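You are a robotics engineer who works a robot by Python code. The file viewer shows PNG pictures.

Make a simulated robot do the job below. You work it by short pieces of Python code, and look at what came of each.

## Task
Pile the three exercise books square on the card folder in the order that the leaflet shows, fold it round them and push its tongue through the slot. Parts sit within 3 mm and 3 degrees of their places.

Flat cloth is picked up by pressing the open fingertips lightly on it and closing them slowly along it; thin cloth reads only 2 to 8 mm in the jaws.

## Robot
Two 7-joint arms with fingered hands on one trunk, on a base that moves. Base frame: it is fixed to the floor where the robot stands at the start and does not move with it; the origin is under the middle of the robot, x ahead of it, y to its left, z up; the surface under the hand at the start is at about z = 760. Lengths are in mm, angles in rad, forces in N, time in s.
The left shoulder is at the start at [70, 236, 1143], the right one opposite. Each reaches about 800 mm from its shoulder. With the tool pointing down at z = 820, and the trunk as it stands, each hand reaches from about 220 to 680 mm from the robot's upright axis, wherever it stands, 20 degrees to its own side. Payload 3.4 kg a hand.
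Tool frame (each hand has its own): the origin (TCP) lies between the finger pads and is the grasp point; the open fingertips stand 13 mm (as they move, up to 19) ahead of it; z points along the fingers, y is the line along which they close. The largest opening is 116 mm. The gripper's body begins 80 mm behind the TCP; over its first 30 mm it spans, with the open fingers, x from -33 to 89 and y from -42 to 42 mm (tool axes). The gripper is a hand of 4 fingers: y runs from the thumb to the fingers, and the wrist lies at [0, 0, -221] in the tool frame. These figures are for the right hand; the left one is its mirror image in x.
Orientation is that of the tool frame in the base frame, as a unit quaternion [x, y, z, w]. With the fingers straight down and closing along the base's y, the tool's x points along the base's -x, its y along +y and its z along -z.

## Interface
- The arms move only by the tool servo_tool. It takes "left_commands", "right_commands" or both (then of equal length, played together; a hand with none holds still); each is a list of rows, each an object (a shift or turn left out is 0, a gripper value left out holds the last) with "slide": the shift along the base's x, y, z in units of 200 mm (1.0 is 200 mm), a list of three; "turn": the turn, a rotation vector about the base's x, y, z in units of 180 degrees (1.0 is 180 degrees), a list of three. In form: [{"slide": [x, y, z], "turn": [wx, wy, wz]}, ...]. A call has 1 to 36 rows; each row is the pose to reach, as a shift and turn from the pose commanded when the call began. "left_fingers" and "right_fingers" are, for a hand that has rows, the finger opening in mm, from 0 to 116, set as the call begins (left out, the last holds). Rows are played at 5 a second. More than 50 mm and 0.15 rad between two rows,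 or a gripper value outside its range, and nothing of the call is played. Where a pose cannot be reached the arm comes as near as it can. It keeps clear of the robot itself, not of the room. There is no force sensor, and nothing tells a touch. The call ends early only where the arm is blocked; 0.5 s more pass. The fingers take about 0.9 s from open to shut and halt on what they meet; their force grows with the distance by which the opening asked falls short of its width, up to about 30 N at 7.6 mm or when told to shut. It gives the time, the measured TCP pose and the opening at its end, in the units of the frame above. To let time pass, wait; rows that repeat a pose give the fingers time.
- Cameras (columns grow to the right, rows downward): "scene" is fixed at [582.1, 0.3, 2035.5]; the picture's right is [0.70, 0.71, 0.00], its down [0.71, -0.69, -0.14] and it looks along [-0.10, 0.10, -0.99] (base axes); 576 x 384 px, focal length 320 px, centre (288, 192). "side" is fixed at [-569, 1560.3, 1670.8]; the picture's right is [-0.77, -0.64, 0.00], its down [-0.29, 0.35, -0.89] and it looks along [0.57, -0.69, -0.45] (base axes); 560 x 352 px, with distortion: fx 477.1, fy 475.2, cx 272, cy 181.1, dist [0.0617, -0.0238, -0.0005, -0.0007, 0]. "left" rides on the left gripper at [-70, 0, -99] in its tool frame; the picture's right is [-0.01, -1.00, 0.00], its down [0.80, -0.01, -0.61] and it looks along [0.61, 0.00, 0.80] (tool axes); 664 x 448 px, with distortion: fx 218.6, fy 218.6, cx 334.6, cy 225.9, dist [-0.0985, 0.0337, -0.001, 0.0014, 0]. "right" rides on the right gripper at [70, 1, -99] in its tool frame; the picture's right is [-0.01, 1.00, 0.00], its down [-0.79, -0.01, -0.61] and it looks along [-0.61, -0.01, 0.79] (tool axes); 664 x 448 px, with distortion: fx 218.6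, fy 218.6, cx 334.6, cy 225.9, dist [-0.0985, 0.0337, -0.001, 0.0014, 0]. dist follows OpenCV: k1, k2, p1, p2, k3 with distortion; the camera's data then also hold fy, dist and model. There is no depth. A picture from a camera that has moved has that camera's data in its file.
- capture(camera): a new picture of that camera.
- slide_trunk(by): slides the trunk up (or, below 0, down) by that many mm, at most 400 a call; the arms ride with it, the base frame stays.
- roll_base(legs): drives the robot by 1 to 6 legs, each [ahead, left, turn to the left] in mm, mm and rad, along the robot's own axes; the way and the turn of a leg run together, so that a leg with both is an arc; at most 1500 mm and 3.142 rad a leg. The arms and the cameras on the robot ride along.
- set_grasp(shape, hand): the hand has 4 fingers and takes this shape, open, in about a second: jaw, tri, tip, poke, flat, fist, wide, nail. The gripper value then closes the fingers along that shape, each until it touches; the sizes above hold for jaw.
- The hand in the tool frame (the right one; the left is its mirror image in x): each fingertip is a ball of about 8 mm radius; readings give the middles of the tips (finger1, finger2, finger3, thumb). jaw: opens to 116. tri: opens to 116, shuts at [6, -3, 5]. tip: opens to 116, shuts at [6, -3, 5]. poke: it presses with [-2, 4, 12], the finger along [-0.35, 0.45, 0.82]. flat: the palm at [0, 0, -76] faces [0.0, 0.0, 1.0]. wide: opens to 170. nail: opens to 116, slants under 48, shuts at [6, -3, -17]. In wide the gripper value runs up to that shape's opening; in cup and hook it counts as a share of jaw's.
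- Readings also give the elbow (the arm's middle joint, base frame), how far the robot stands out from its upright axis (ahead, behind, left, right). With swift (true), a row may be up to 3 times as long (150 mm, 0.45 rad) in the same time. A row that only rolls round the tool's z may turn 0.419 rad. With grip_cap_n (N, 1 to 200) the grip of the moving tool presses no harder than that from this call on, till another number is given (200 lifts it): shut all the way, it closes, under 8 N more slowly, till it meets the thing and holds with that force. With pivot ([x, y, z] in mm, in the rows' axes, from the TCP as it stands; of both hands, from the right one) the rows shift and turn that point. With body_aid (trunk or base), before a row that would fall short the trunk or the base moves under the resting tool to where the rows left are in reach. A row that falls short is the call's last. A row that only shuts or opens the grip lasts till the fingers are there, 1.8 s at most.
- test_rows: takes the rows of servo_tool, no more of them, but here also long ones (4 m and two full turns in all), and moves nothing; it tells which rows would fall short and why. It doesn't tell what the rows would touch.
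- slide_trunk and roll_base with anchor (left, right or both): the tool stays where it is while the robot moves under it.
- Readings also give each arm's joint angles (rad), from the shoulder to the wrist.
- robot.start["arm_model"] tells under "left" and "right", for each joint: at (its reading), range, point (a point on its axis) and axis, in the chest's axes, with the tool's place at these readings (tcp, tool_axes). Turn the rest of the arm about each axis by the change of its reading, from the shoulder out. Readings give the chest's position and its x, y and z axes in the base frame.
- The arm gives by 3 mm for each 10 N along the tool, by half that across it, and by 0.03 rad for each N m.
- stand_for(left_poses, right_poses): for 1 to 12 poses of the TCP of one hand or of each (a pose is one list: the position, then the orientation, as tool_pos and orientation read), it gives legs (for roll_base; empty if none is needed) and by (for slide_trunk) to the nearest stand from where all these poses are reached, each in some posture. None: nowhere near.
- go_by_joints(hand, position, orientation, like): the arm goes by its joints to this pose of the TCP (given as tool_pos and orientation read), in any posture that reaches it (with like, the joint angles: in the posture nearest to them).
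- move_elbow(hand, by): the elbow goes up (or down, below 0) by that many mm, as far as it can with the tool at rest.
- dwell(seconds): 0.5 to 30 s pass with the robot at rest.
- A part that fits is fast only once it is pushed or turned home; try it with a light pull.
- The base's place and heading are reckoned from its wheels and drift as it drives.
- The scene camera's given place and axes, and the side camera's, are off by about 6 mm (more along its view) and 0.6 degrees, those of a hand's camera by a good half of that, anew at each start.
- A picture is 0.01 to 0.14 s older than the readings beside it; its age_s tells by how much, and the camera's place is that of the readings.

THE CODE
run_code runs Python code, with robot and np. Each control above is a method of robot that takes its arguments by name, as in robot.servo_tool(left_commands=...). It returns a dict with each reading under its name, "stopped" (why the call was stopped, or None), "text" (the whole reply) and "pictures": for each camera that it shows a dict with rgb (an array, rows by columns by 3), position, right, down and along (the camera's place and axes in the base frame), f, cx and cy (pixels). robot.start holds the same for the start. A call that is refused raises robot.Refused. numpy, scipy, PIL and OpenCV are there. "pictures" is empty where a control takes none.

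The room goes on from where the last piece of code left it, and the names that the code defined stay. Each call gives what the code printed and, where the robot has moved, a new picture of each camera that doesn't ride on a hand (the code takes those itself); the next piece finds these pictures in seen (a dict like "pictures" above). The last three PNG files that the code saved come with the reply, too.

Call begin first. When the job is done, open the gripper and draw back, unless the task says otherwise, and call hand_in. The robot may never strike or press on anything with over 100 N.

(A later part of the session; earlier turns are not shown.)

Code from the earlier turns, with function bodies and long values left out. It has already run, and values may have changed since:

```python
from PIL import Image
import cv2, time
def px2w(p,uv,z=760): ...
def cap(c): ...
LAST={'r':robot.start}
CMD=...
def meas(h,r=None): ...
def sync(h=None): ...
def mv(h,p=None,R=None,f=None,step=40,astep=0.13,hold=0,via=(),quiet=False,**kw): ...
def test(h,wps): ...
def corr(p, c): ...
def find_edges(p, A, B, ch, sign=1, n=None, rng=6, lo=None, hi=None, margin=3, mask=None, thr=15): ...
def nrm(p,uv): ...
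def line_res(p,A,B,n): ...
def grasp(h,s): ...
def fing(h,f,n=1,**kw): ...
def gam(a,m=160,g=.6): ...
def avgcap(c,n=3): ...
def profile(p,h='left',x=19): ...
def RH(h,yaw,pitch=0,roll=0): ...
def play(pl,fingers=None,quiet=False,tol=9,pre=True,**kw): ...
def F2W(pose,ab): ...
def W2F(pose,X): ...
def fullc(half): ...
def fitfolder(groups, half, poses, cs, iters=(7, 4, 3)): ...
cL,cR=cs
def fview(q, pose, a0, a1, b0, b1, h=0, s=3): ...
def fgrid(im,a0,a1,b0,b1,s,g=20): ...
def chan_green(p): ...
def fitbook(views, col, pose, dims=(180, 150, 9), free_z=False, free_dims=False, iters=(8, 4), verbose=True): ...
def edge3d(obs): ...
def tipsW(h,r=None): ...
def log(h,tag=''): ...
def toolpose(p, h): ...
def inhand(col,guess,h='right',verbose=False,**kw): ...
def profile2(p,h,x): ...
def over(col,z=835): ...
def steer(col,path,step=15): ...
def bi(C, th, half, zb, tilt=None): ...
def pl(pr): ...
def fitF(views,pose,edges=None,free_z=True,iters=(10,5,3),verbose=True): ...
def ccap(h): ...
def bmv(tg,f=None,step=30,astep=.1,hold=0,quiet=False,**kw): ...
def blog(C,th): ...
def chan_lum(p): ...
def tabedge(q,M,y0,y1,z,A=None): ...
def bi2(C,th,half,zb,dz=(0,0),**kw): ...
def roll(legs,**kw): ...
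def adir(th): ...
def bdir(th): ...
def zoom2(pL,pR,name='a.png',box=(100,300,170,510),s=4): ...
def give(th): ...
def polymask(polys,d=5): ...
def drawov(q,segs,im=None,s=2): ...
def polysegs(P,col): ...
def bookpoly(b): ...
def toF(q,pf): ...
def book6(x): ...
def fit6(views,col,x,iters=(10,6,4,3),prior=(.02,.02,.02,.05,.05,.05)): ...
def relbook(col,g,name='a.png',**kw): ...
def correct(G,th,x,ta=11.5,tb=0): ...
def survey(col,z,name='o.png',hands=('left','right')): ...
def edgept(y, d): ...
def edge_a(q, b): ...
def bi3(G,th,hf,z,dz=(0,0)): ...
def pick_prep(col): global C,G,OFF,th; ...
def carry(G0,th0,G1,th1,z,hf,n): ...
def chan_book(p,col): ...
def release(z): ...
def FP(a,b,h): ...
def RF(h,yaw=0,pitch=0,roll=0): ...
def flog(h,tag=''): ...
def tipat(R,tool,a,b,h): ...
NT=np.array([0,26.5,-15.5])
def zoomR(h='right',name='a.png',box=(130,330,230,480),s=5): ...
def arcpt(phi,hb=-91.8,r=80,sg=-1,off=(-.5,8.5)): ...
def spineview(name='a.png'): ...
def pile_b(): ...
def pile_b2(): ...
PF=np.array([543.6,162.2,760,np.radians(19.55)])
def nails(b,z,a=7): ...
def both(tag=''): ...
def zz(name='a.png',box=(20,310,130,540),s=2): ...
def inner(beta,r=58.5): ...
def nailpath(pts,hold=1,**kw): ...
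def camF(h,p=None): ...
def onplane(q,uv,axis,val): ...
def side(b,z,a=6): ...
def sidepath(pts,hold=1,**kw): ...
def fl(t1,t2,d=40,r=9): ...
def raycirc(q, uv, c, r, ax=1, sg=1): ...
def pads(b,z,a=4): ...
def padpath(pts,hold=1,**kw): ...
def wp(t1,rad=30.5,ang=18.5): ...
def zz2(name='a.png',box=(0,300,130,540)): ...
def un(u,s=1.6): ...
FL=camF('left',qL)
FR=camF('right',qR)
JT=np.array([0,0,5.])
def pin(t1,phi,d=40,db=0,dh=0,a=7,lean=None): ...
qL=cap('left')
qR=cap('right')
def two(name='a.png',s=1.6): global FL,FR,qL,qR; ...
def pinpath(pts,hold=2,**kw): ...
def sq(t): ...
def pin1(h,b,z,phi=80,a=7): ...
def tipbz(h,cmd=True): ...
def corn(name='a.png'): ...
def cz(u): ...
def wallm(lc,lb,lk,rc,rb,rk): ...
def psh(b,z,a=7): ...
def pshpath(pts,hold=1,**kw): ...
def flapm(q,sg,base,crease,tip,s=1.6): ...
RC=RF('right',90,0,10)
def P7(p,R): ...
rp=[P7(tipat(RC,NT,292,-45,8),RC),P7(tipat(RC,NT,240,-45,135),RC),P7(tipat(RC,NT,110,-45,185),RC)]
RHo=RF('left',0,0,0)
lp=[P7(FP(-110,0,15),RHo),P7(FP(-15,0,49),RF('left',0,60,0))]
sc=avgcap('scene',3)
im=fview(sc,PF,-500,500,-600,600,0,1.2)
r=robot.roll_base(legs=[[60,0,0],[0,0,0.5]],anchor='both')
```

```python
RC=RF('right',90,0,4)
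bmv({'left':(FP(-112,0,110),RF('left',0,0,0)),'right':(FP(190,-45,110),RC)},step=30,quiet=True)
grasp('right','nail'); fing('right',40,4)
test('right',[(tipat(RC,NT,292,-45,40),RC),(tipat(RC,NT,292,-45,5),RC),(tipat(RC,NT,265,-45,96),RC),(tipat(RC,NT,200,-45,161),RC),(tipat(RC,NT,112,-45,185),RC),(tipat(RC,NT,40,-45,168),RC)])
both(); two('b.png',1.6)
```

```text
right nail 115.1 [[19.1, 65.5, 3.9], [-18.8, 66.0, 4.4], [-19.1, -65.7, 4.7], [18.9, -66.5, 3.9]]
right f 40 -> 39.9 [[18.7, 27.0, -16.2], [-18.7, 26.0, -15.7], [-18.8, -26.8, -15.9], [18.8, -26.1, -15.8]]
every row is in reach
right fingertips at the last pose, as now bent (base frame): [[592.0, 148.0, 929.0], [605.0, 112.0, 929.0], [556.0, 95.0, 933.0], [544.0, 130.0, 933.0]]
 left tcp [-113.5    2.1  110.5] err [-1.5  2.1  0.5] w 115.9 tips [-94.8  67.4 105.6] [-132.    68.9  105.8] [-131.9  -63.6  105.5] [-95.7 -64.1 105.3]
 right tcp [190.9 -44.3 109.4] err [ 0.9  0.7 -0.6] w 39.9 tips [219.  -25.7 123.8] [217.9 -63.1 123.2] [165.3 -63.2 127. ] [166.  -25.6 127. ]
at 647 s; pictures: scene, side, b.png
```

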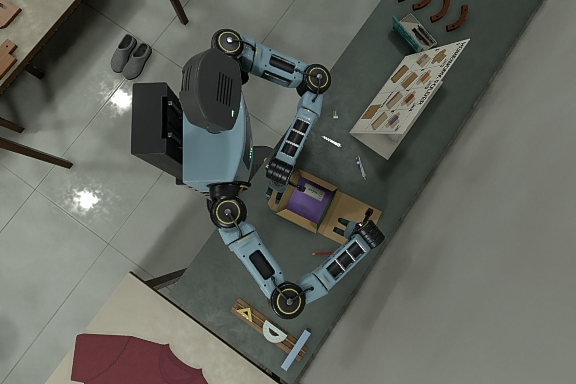

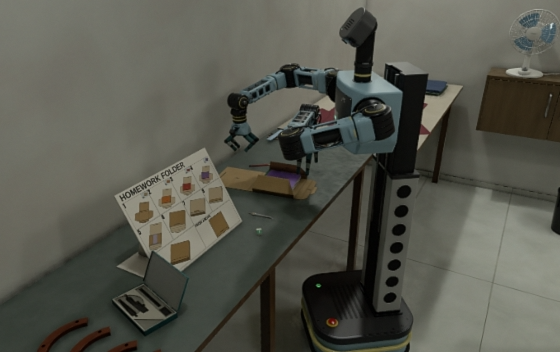

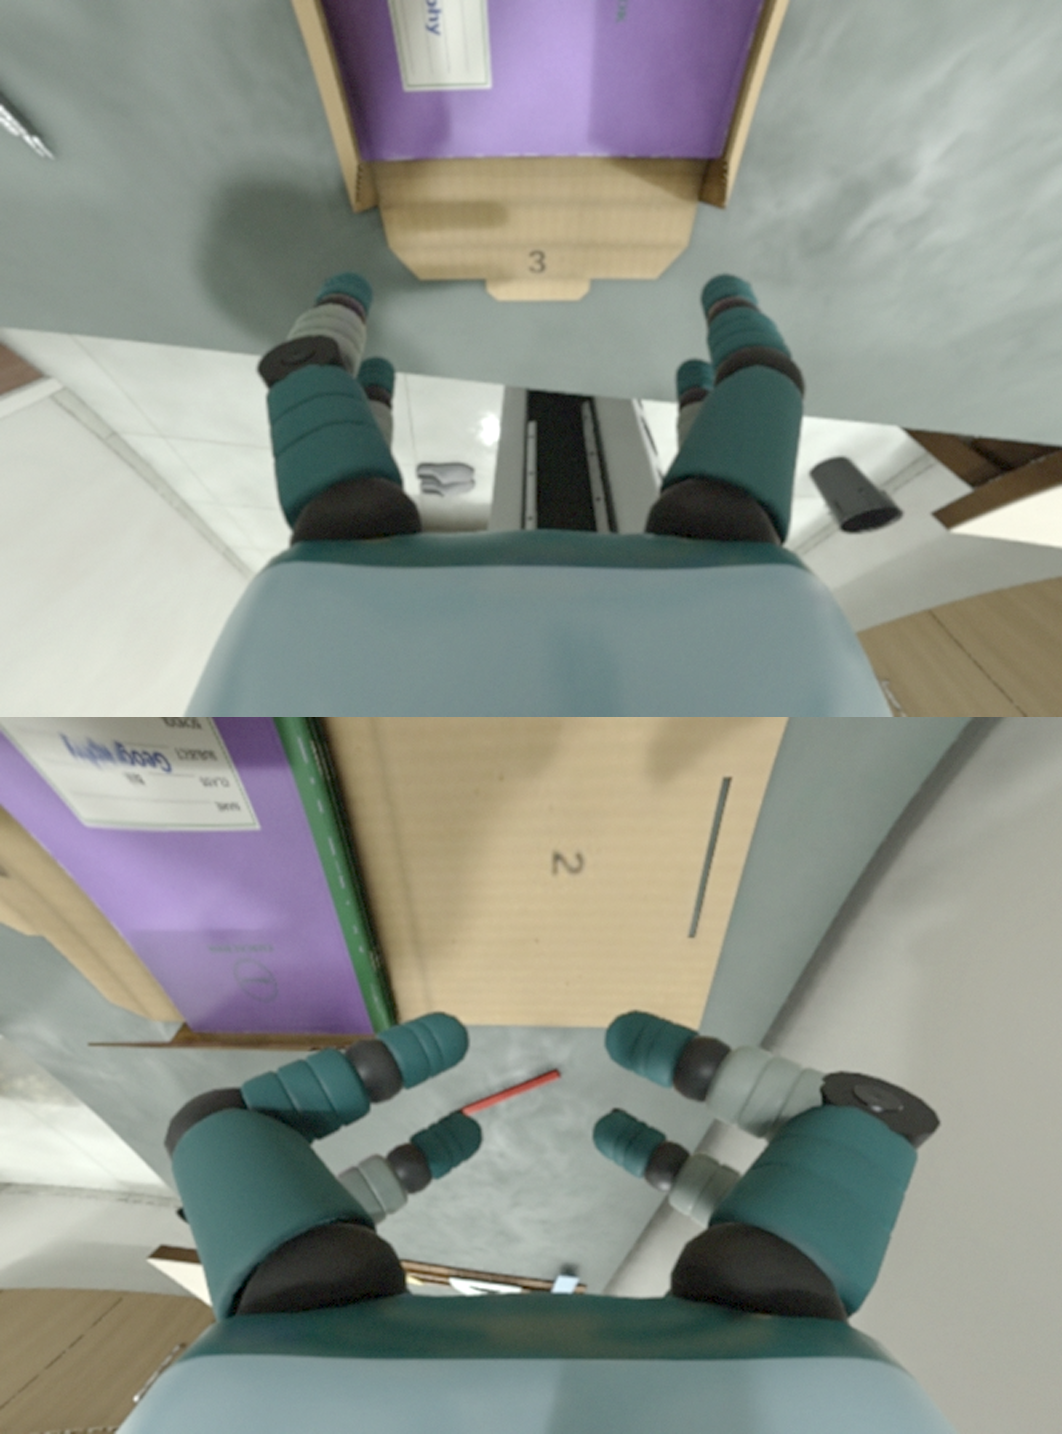

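```python
def pfh(h): 
    p=PF.copy(); p[2]=759.3 if h=='left' else 763; return p
print('L', onplane(FL,[un(u) for u in [(418,279),(658,277),(389,246),(690,244),(497,300),(579,299),(379,206),(698,203)]],2,1.5))
print('R', onplane(FR,[un((u[0],u[1]-717)) for u in [(699,1029),(728,777),(692,937),(783,720),(398,1023),(428,1000),(367,780)]],2,1.5))
A=fgrid(gam(fview(corr(qL,cL),pfh('left'),-170,-30,-130,130,1.5,5)),-170,-30,-130,130,5,10)
B=fgrid(gam(fview(corr(qR,cR),pfh('right'),70,380,-130,80,1.5,4)),70,380,-130,80,4,10)
Image.fromarray(A).save('a.png'); Image.fromarray(B).save('b.png')
```

```text
L [[-138.9   79.1    1.5]
 [-136.9  -78.7    1.5]
 [-116.4   93.5    1.5]
 [-114.5  -94.5    1.5]
 [-154.6   27.6    1.5]
 [-153.6  -28.     1.5]
 [ -92.2   94.     1.5]
 [ -90.1  -93.2    1.5]]
R [[290.9 -88.4   1.5]
 [271.6  39.4   1.5]
 [272.2 -30.8   1.5]
 [287.6  56.3   1.5]
 [ 90.3 -89.8   1.5]
 [115.  -72.6   1.5]
 [105.4  41.    1.5]]
at 647 s; pictures: a.png, b.png
```

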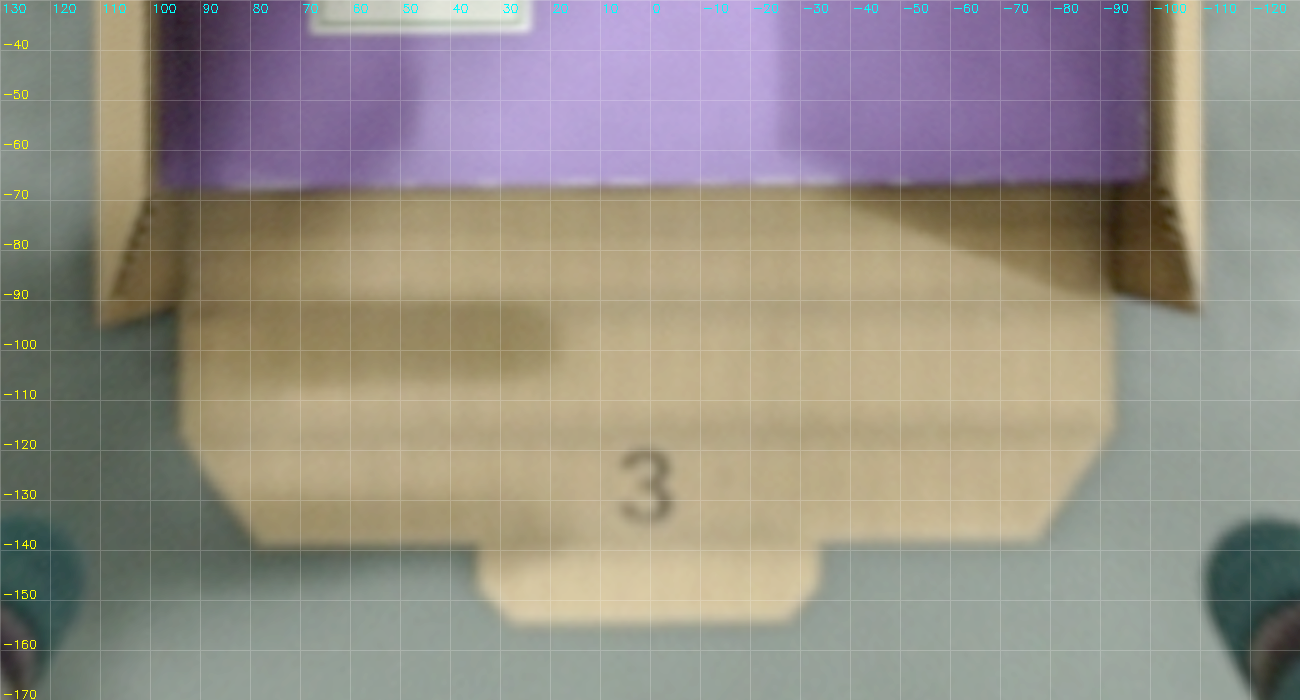

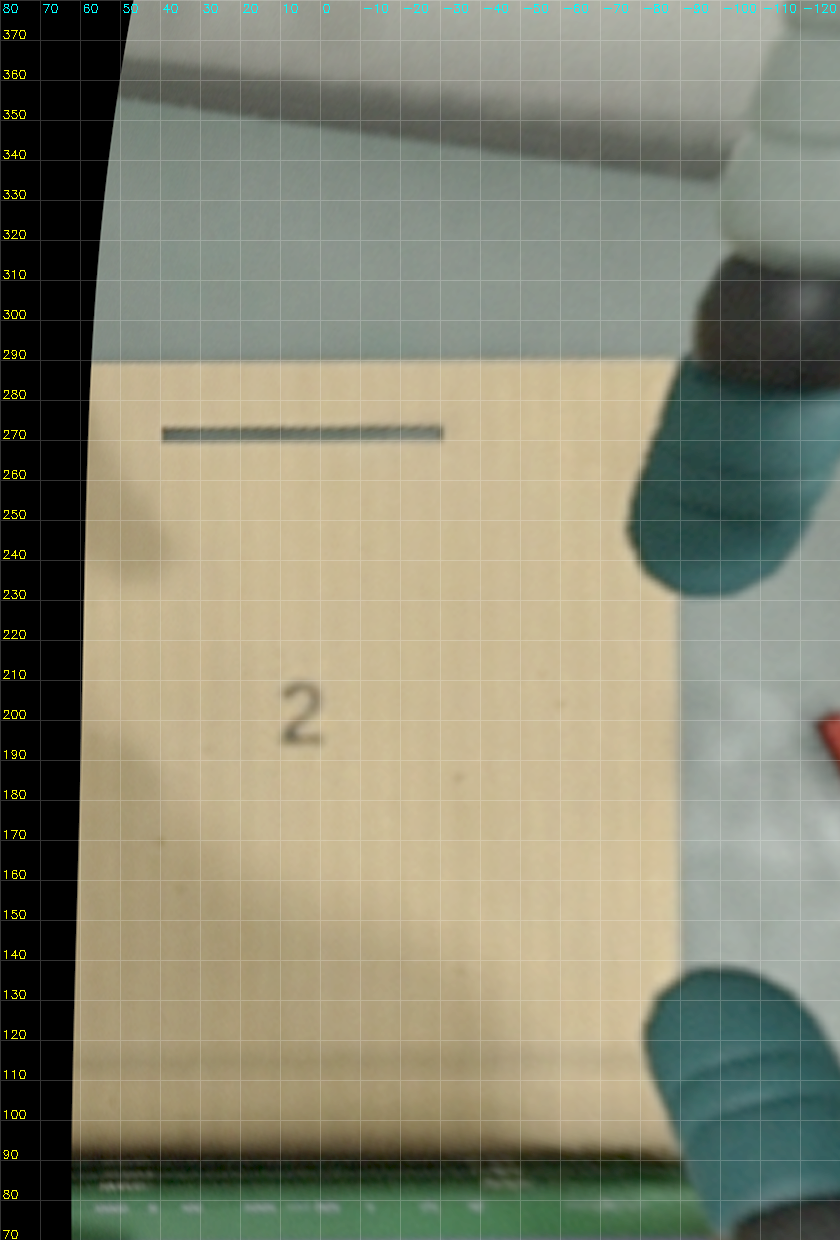

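```python
PF[:3]=F2W(PF,[0,2,0]); PF[3]+=np.radians(.5); print(PF)
RC=RF('right',90,0,4); RHo=RF('left',0,0,0)
BN=-25
test('right',[(tipat(RC,NT,296,BN,40),RC),(tipat(RC,NT,296,BN,5),RC),(tipat(RC,NT,265,BN,96),RC),(tipat(RC,NT,200,BN,161),RC),(tipat(RC,NT,112,BN,185),RC),(tipat(RC,NT,40,BN,168),RC)])
bmv({'left':(tipat(RHo,JT,-112,0,18),RHo),'right':(tipat(RC,NT,270,BN,60),RC)},step=25,quiet=True)
bmv({'left':(tipat(RHo,JT,-112,0,14),RHo),'right':(tipat(RC,NT,296,BN,16),RC)},step=15,quiet=True,hold=1)
both(); two('b.png',1.6)
```

```text
[545.8 159.  760.    0.3]
every row is in reach
right fingertips at the last pose, as now bent (base frame): [[585.0, 169.0, 929.0], [598.0, 133.0, 929.0], [549.0, 115.0, 933.0], [536.0, 151.0, 933.0]]
 left tcp [-113.4    1.8   20.2] err [-1.4  1.8  1.2] w 115.9 tips [-95.1  67.2  15.4] [-132.3   68.5   15.8] [-131.5  -64.    15.1] [-95.3 -64.3  14.7]
 right tcp [269.8 -23.2   1.5] err [ 1.3  1.8 -0.9] w 39.9 tips [297.9  -4.5  15.9] [296.9 -41.9  15.3] [244.2 -42.   19.1] [244.9  -4.4  19.2]
at 650 s; pictures: scene, side, b.png
```

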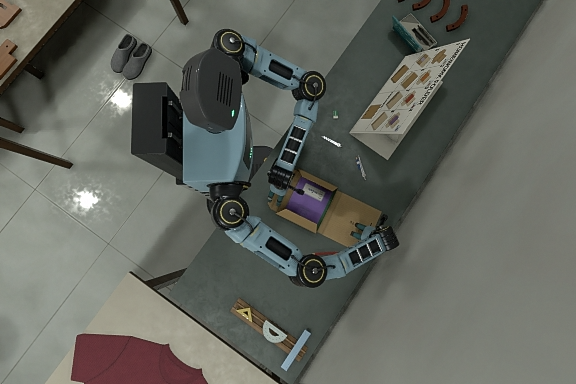

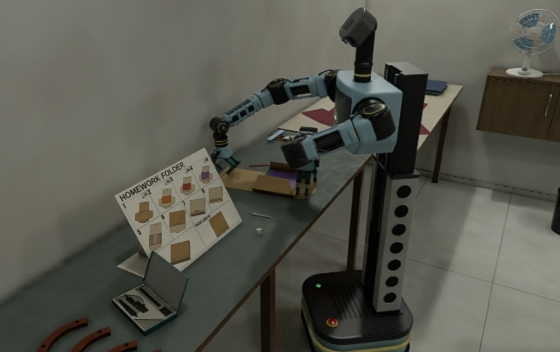

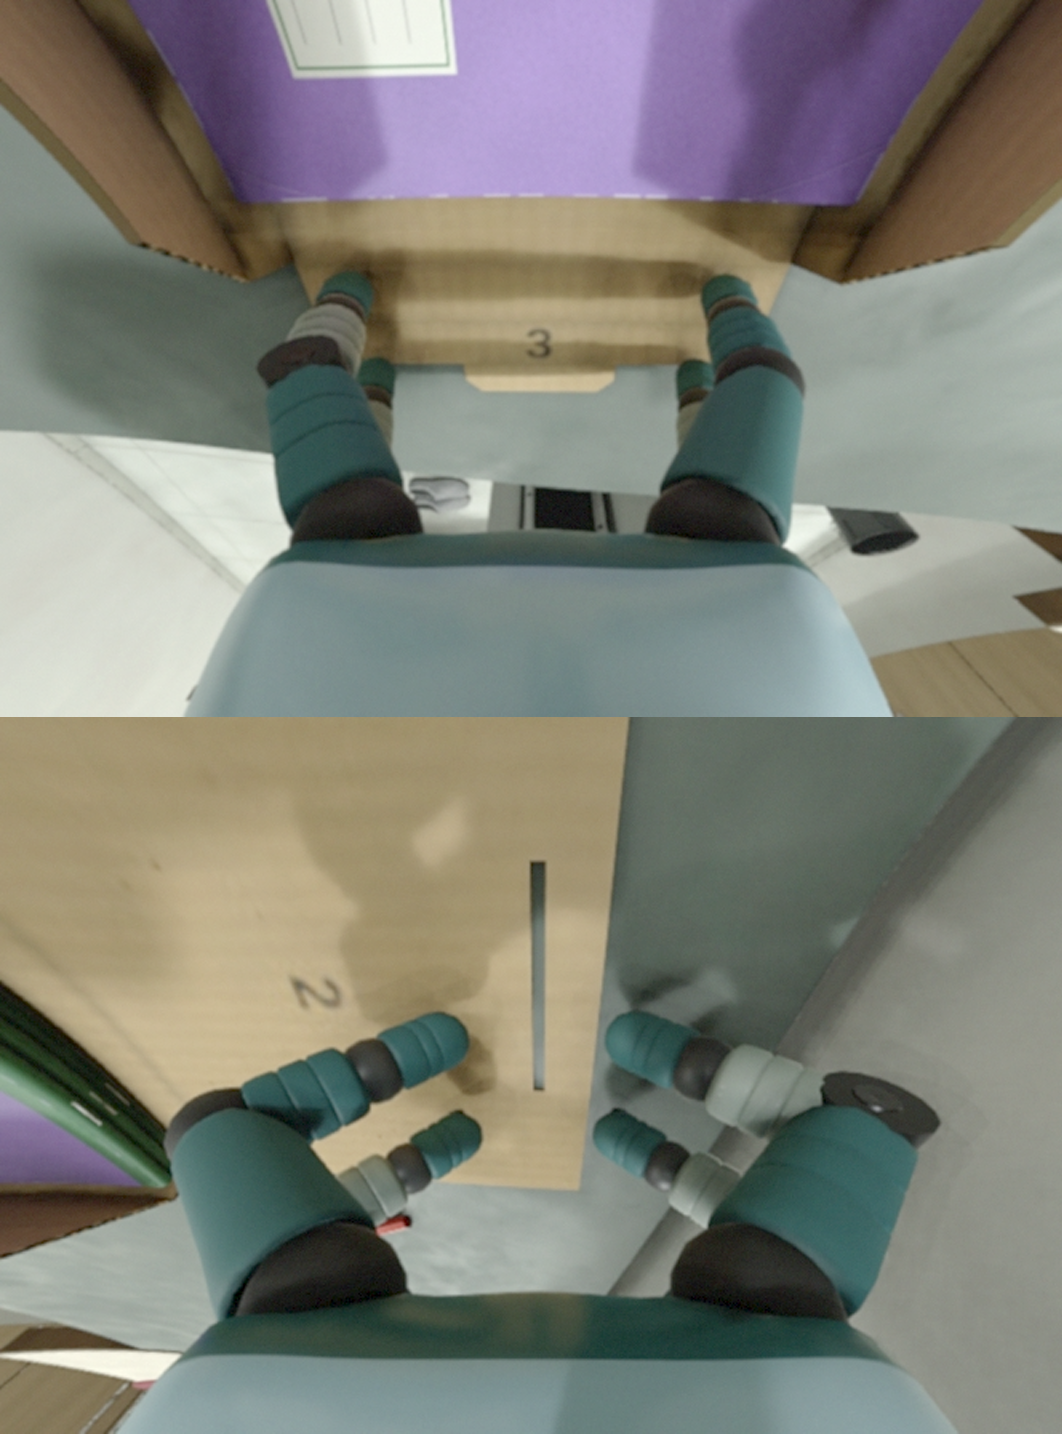

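```python
print(onplane(FR,[un((u[0],u[1]-717)) for u in [(580,1190),(597,1040),(612,880),(628,725),(538,862),(539,1089)]],2,1.5))
print(onplane(FL,[un(u) for u in [(484,391),(598,391),(465,365),(615,365)]],2,1.5))
bmv({'left':(tipat(RHo,JT,-108,0,9),RHo),'right':(tipat(RC,NT,296,BN,10),RC)},step=4,quiet=True)
bmv({'left':(tipat(RHo,JT,-108,0,3),RHo),'right':(tipat(RC,NT,296,BN,6),RC)},step=2.5,quiet=True,hold=1)
both()
def rz(name='a.png',box=(150,330,260,470),s=5):
    q=cap('right'); im=cv2.resize(gam(q['rgb'])[box[0]:box[1],box[2]:box[3]],None,fx=s,fy=s,interpolation=cv2.INTER_CUBIC)
    if name: Image.fromarray(im).save(name)
    return im
rz()
```

```text
[[288.6 -92.6   1.5]
 [288.6 -12.9   1.5]
 [288.3  32.5   1.5]
 [288.4  60.6   1.5]
 [270.3  36.4   1.5]
 [270.1 -33.7   1.5]]
[[-152.9   25.8    1.5]
 [-152.3  -28.1    1.5]
 [-137.3   32.9    1.5]
 [-136.7  -33.9    1.5]]
 left tcp [-108.8    2.2   12.6] err [-0.8  2.2  4.6] w 115.9 tips [-89.6  68.8   8.6] [-127.1   69.     7.7] [-127.2  -63.6    7.6] [-89.8 -64.4   7.1]
 right tcp [269.8 -23.2  -6.1] err [1.3 1.8 1.5] w 39.2 tips [297.8  -4.5   8.4] [296.8 -41.9   7.8] [244.1 -42.   11.5] [244.8  -4.4  11.4]
at 652 s; pictures: scene, side, a.png
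```

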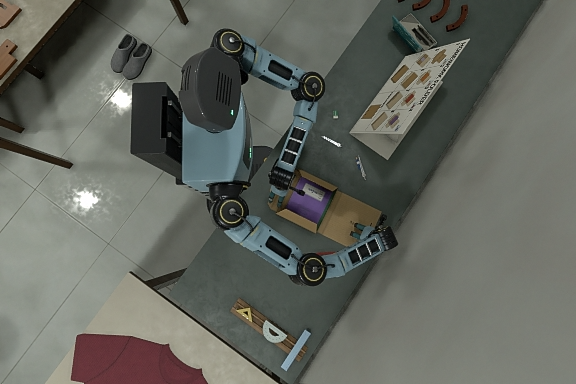

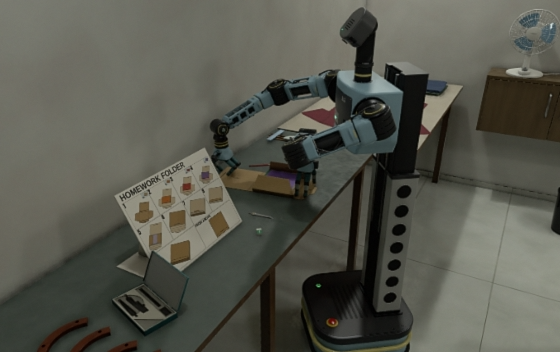

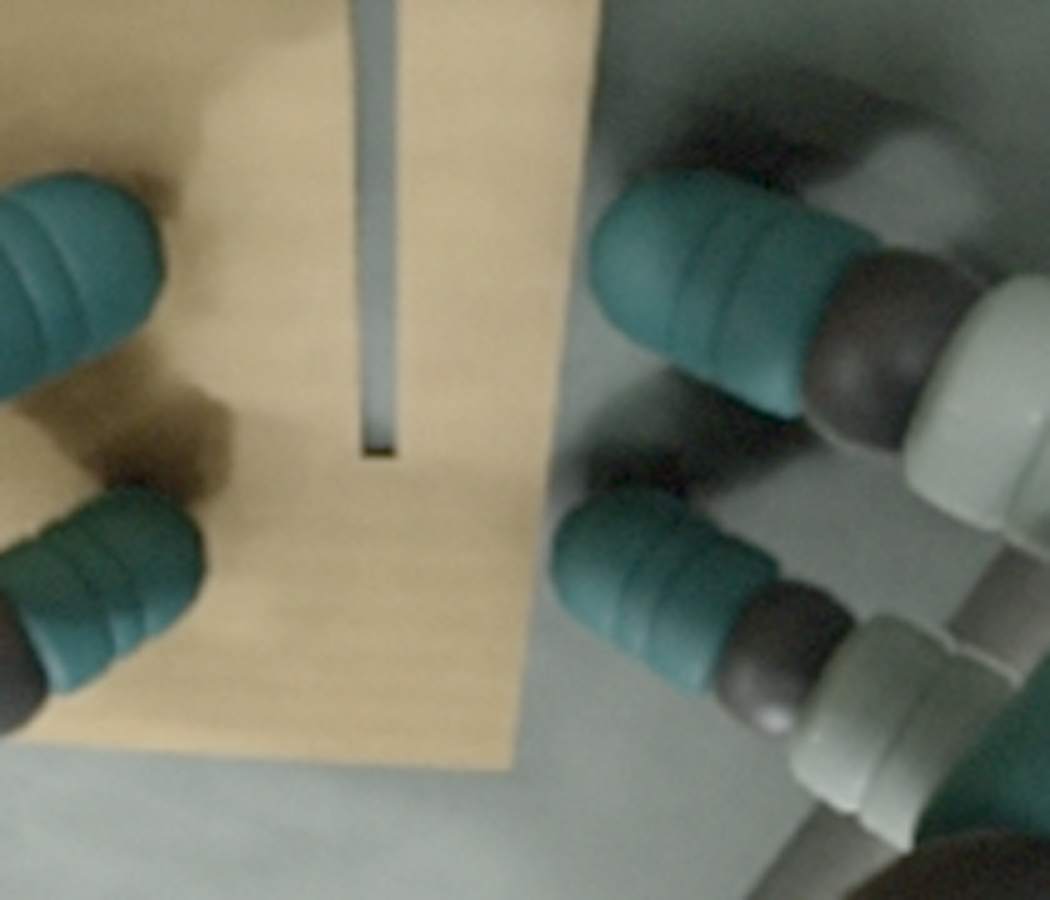

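```python
mv('left',tipat(RHo,JT,-108,0,0),step=2,quiet=True)
def slotx(q=None):
    q=q if q is not None else cap('right'); im=np.asarray(q['rgb']).astype(float)
    # warm-ness profile across the far edge, in rows beside the finger
    w=(im[...,0]-im[...,2])[150:172].mean(0)
    xs=np.arange(300,420); p=w[xs]; hi=np.median(w[300:315]); lo=np.median(w[405:420]); th=(hi+lo)/2
    i=np.where(p>th)[0][-1]; return xs[i]+(p[i]-th)/(p[i]-p[i+1])
log=[]
for a in (296,293,291,289.5,288,286.5,285):
    play({'right':[(tipat(RC,NT,a,BN,6),RC)]*2},quiet=True)
    T=W2F(PF,tipsW('right')); x=slotx(); log.append(x)
    print(a,'edge px %.1f'%x,'tips',T[0],T[1],'w',LAST['r']['right_gripper_width'],'L',W2F(PF,meas('left')[0]))
rz()
```

```text
296 edge px 379.3 tips [297.2  -6.3  10.3] [296.1 -43.7   9.8] w 40.1 L [-108.9    2.    12.4]
293 edge px 386.0 tips [293.5  -3.3  10.1] [292.9 -42.    9.8] w 41.0 L [-108.8    2.2   12.2]
291 edge px 392.3 tips [291.3  -2.2  10.4] [291.8 -41.9   9.5] w 40.0 L [-109.     1.8   12.1]
289.5 edge px 393.6 tips [291.5  -4.5  10.5] [291.6 -41.8   9.6] w 40.1 L [-108.9    2.    12.5]
288 edge px 395.6 tips [288.2  -2.9   9.9] [288.8 -40.4   9.6] w 40.3 L [-108.9    2.1   12.3]
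286.5 edge px 395.7 tips [288.1  -2.9   9.9] [288.7 -40.4   9.6] w 40.3 L [-108.9    1.9   12.3]
285 edge px 396.1 tips [289.1  -3.4  10. ] [288.8 -40.8  10. ] w 40.3 L [-108.9    1.9   12.1]
at 659 s; pictures: scene, side, a.png
```

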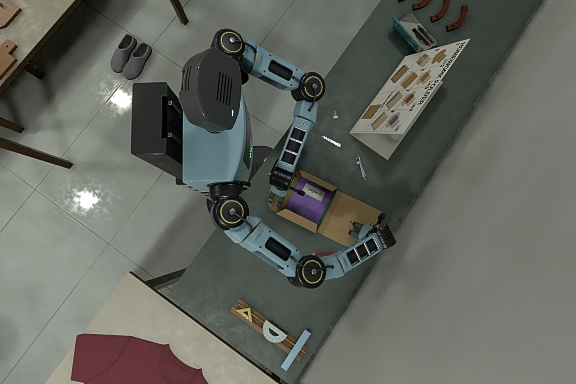

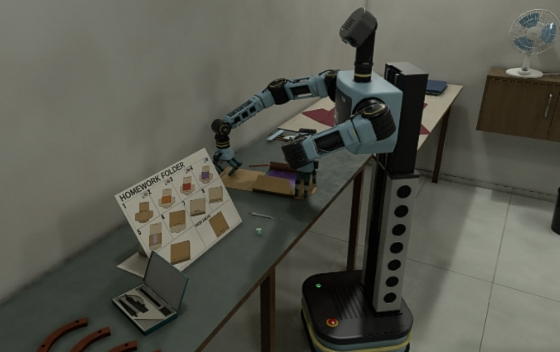

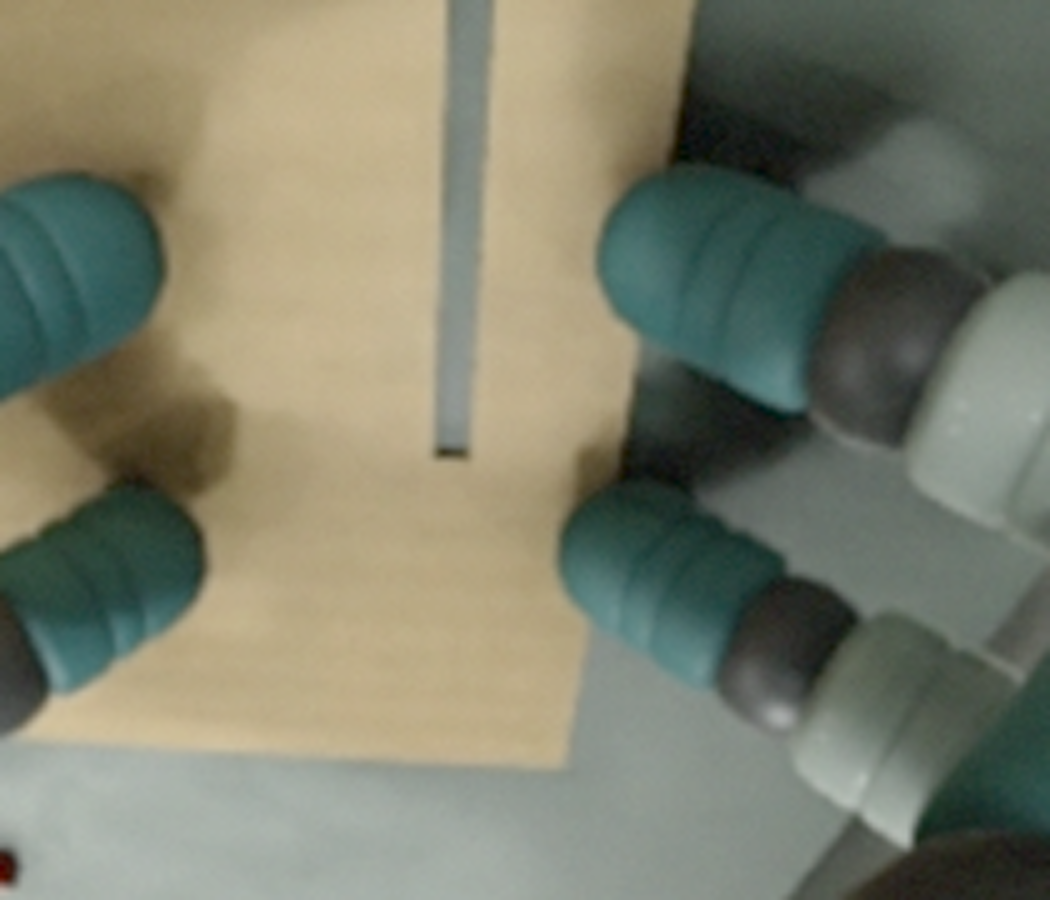

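```python
def carc(be,r=173.3): return tipat(RC,NT,112.3+r*np.cos(np.radians(be)),BN,9.0+r*np.sin(np.radians(be)))
play({'right':[(carc(b,173),RC) for b in (0,.7,1.5,2.5,4,6,8,8)]},quiet=True)
both(); print(slotx()); two('b.png',1.4)
```

```text
left tcp [-109.1    1.9   12.3] err [-1.1  1.9  7.3] w 115.1 tips [-89.7  67.2   7.6] [-127.5   67.7    7.9] [-128.8  -64.9    7.4] [-90.3 -64.    8.6]
 right tcp [259.6 -23.7  20.9] err [3.5 1.3 1.4] w 40.1 tips [287.8  -5.2  35.3] [287.5 -42.6  35.4] [233.9 -42.4  38.5] [234.7  -4.8  38.4]
395.3517441860465
at 662 s; pictures: scene, side, b.png
```

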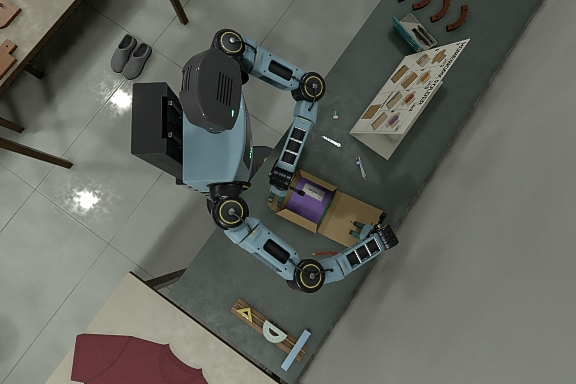

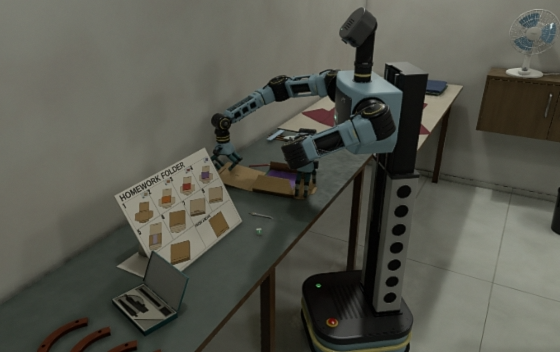

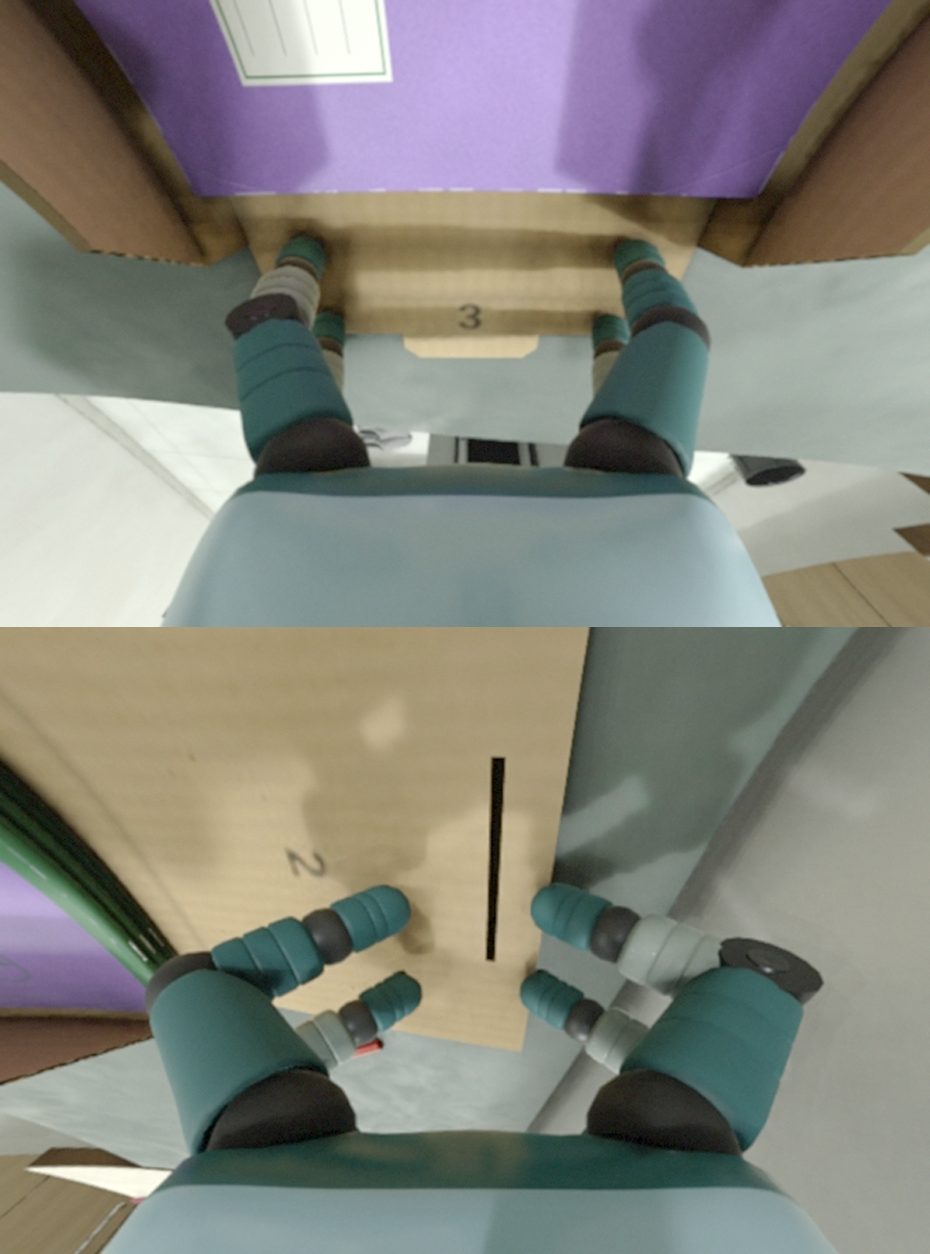

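```python
def arcto(b0,b1,r=173.3,st=2.5):
    n=int(np.ceil(abs(b1-b0)/st)); bs=list(np.linspace(b0,b1,n+1)[1:])
    play({'right':[(carc(b,r),RC) for b in bs+[b1]]},quiet=True)
    P,R=meas('right'); e=W2F([0,0,0,PF[3]],P-CMD['right'][0]); 
    print(b1,'radial err %.1f'%(e[0]*np.cos(np.radians(b1))+e[2]*np.sin(np.radians(b1))),e,'edge px %.1f'%slotx(),'w',LAST['r']['right_gripper_width'],'L',W2F(PF,meas('left')[0]))
arcto(8,25); arcto(25,45)
two('b.png',1.4)
```

```text
25 radial err 4.5 [4.1 1.3 2. ] edge px 394.4 w 39.9 L [-109.2    1.8   12.3]
45 radial err 5.6 [4.7 0.4 3.3] edge px 393.2 w 39.4 L [-109.2    1.9   12.2]
at 666 s; pictures: scene, side, b.png
```

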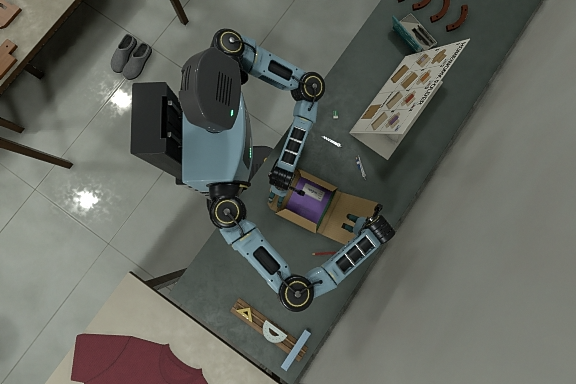

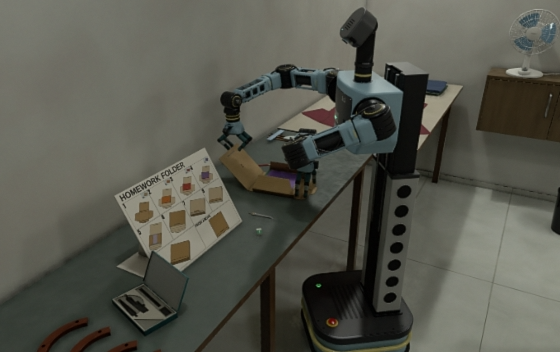

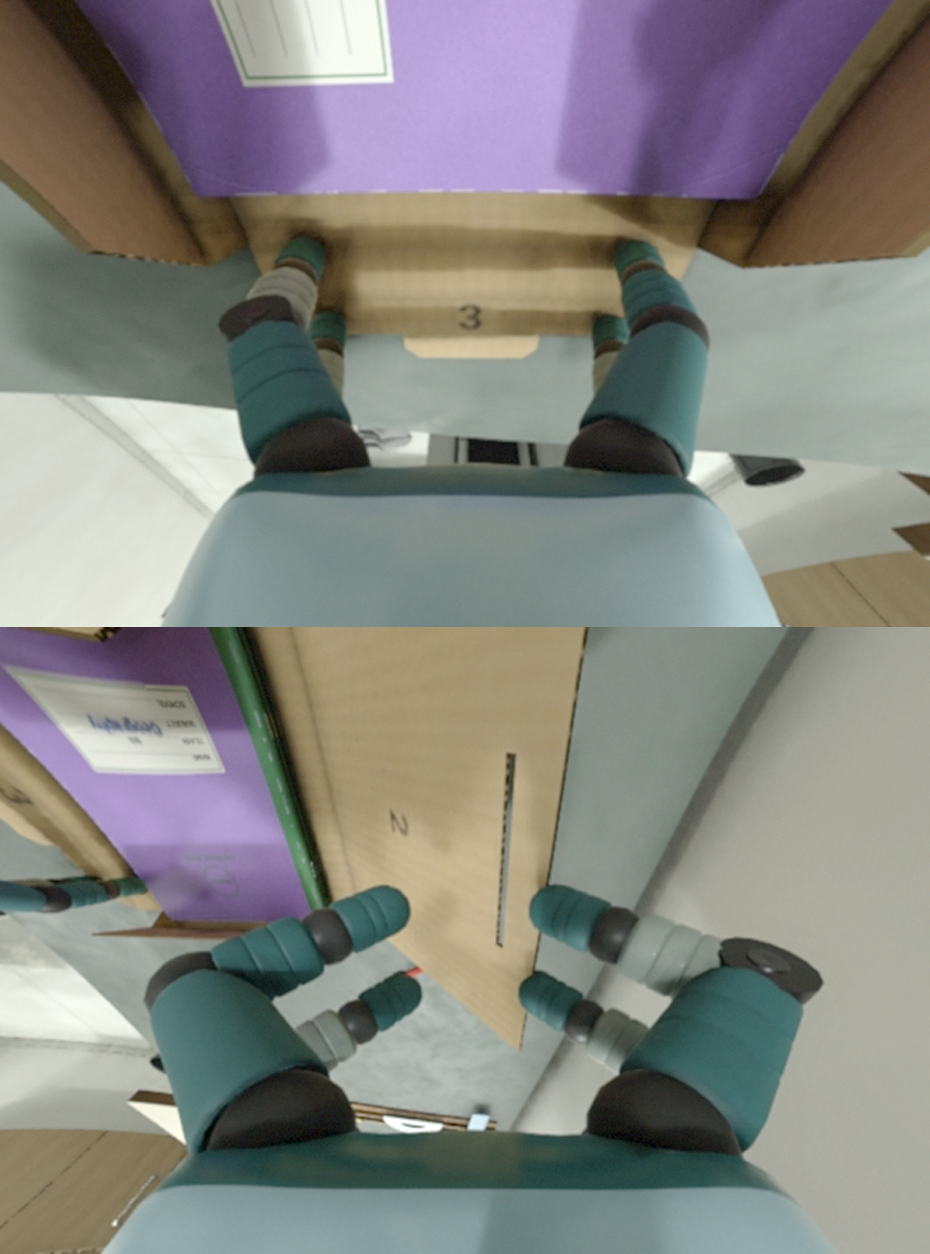

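```python
qL45=qL
arcto(45,60,174.8); arcto(60,75,175.0); arcto(75,90,175.0)
two('b.png',1.4)
```

```text
60 radial err 4.0 [3.  1.8 2.8] edge px 394.0 w 40.0 L [-109.9    0.7   13. ]
75 radial err 3.2 [1.2 2.5 3. ] edge px 396.0 w 40.0 L [-109.9    0.9   13.3]
Traceback (most recent call last):
  File "code135", line 3, in <module>
    arcto(45,60,174.8); arcto(60,75,175.0); arcto(75,90,175.0)
                                            ~~~~~^^^^^^^^^^^^^
  File "code134", line 6, in arcto
    print(b1,'radial err %.1f'%(e[0]*np.cos(np.radians(b1))+e[2]*np.sin(np.radians(b1))),e,'edge px %.1f'%slotx(),'w',LAST['r']['right_gripper_width'],'L',W2F(PF,meas('left')[0]))
                                                                                                          ~~~~~^^
  File "code132", line 8, in slotx
    i=np.where(p>th)[0][-1]; return xs[i]+(p[i]-th)/(p[i]-p[i+1])
                                                          ~^^^^^
IndexError: index 120 is out of bounds for axis 0 with size 120
at 671 s; pictures: scene, side
```

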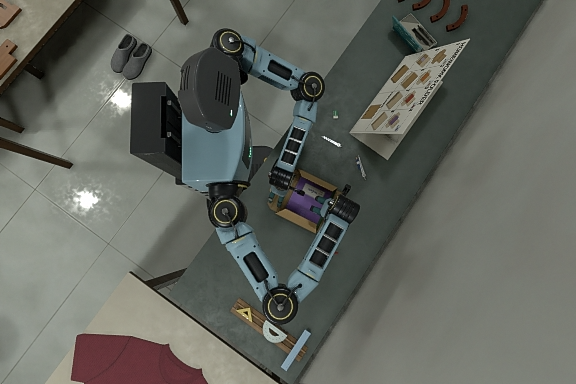

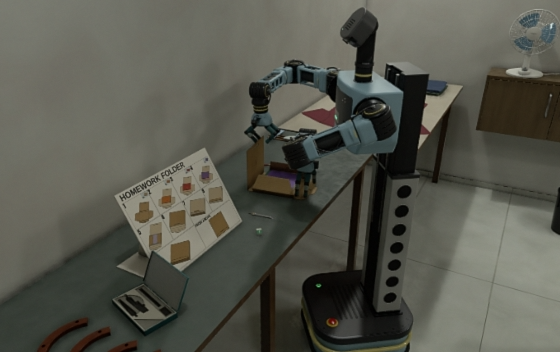

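```python
both(); two('b.png',1.5)
```

```text
left tcp [-109.9    0.7   12.9] err [-1.9  0.7  7.9] w 115.0 tips [-90.7  65.8   7.3] [-128.7   66.8    9.4] [-129.1  -65.1    8.1] [-92.  -66.2   7.7]
 right tcp [ 85.6 -23.2 172.9] err [0.9 1.8 2.5] w 39.5 tips [112.7  -4.  187.2] [112.3 -42.6 186.6] [ 59.9 -42.1 190.4] [ 60.6  -4.5 190.4]
at 671 s; pictures: b.png
```

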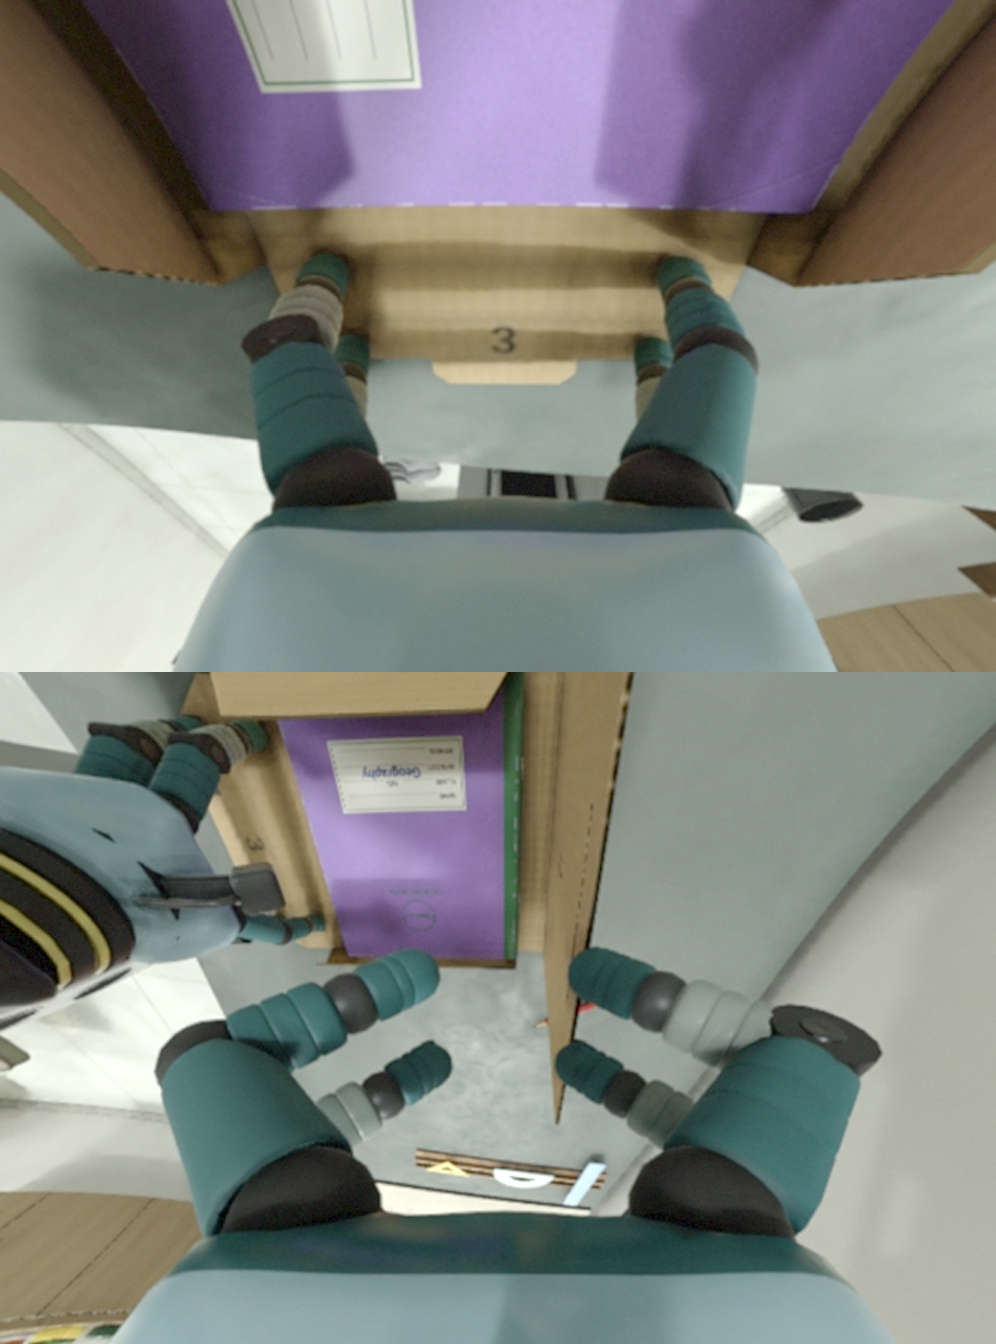

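```python
bs=list(np.linspace(90,54,14)[1:])
play({'right':[(carc(b,175.3),RC) for b in bs+[54]]},quiet=True)
play({'right':[(carc(54-k*.15,175.3+k),RC) for k in (1,2,3.5,5,8,14,24,24)]},quiet=True)
bmv({'left':(tipat(RHo,JT,-108,0,14),RHo)},step=4,quiet=True)
bmv({'left':(tipat(RHo,JT,-112,0,60),RHo)},step=20,quiet=True)
both(); two('b.png',1.5)
```

```text
left tcp [-112.4    1.1   64.9] err [-0.4  1.1 -0.1] w 115.6 tips [-93.5  66.3  59.3] [-131.1   67.4   60.3] [-131.9  -65.    60. ] [-93.9 -65.2  60. ]
 right tcp [214.1 -22.4 148.4] err [ 2.3  2.6 -0.5] w 40.1 tips [242.   -3.3 162. ] [240.7 -41.9 162. ] [188.4 -41.2 166. ] [189.2  -3.6 166. ]
at 680 s; pictures: scene, side, b.png
```

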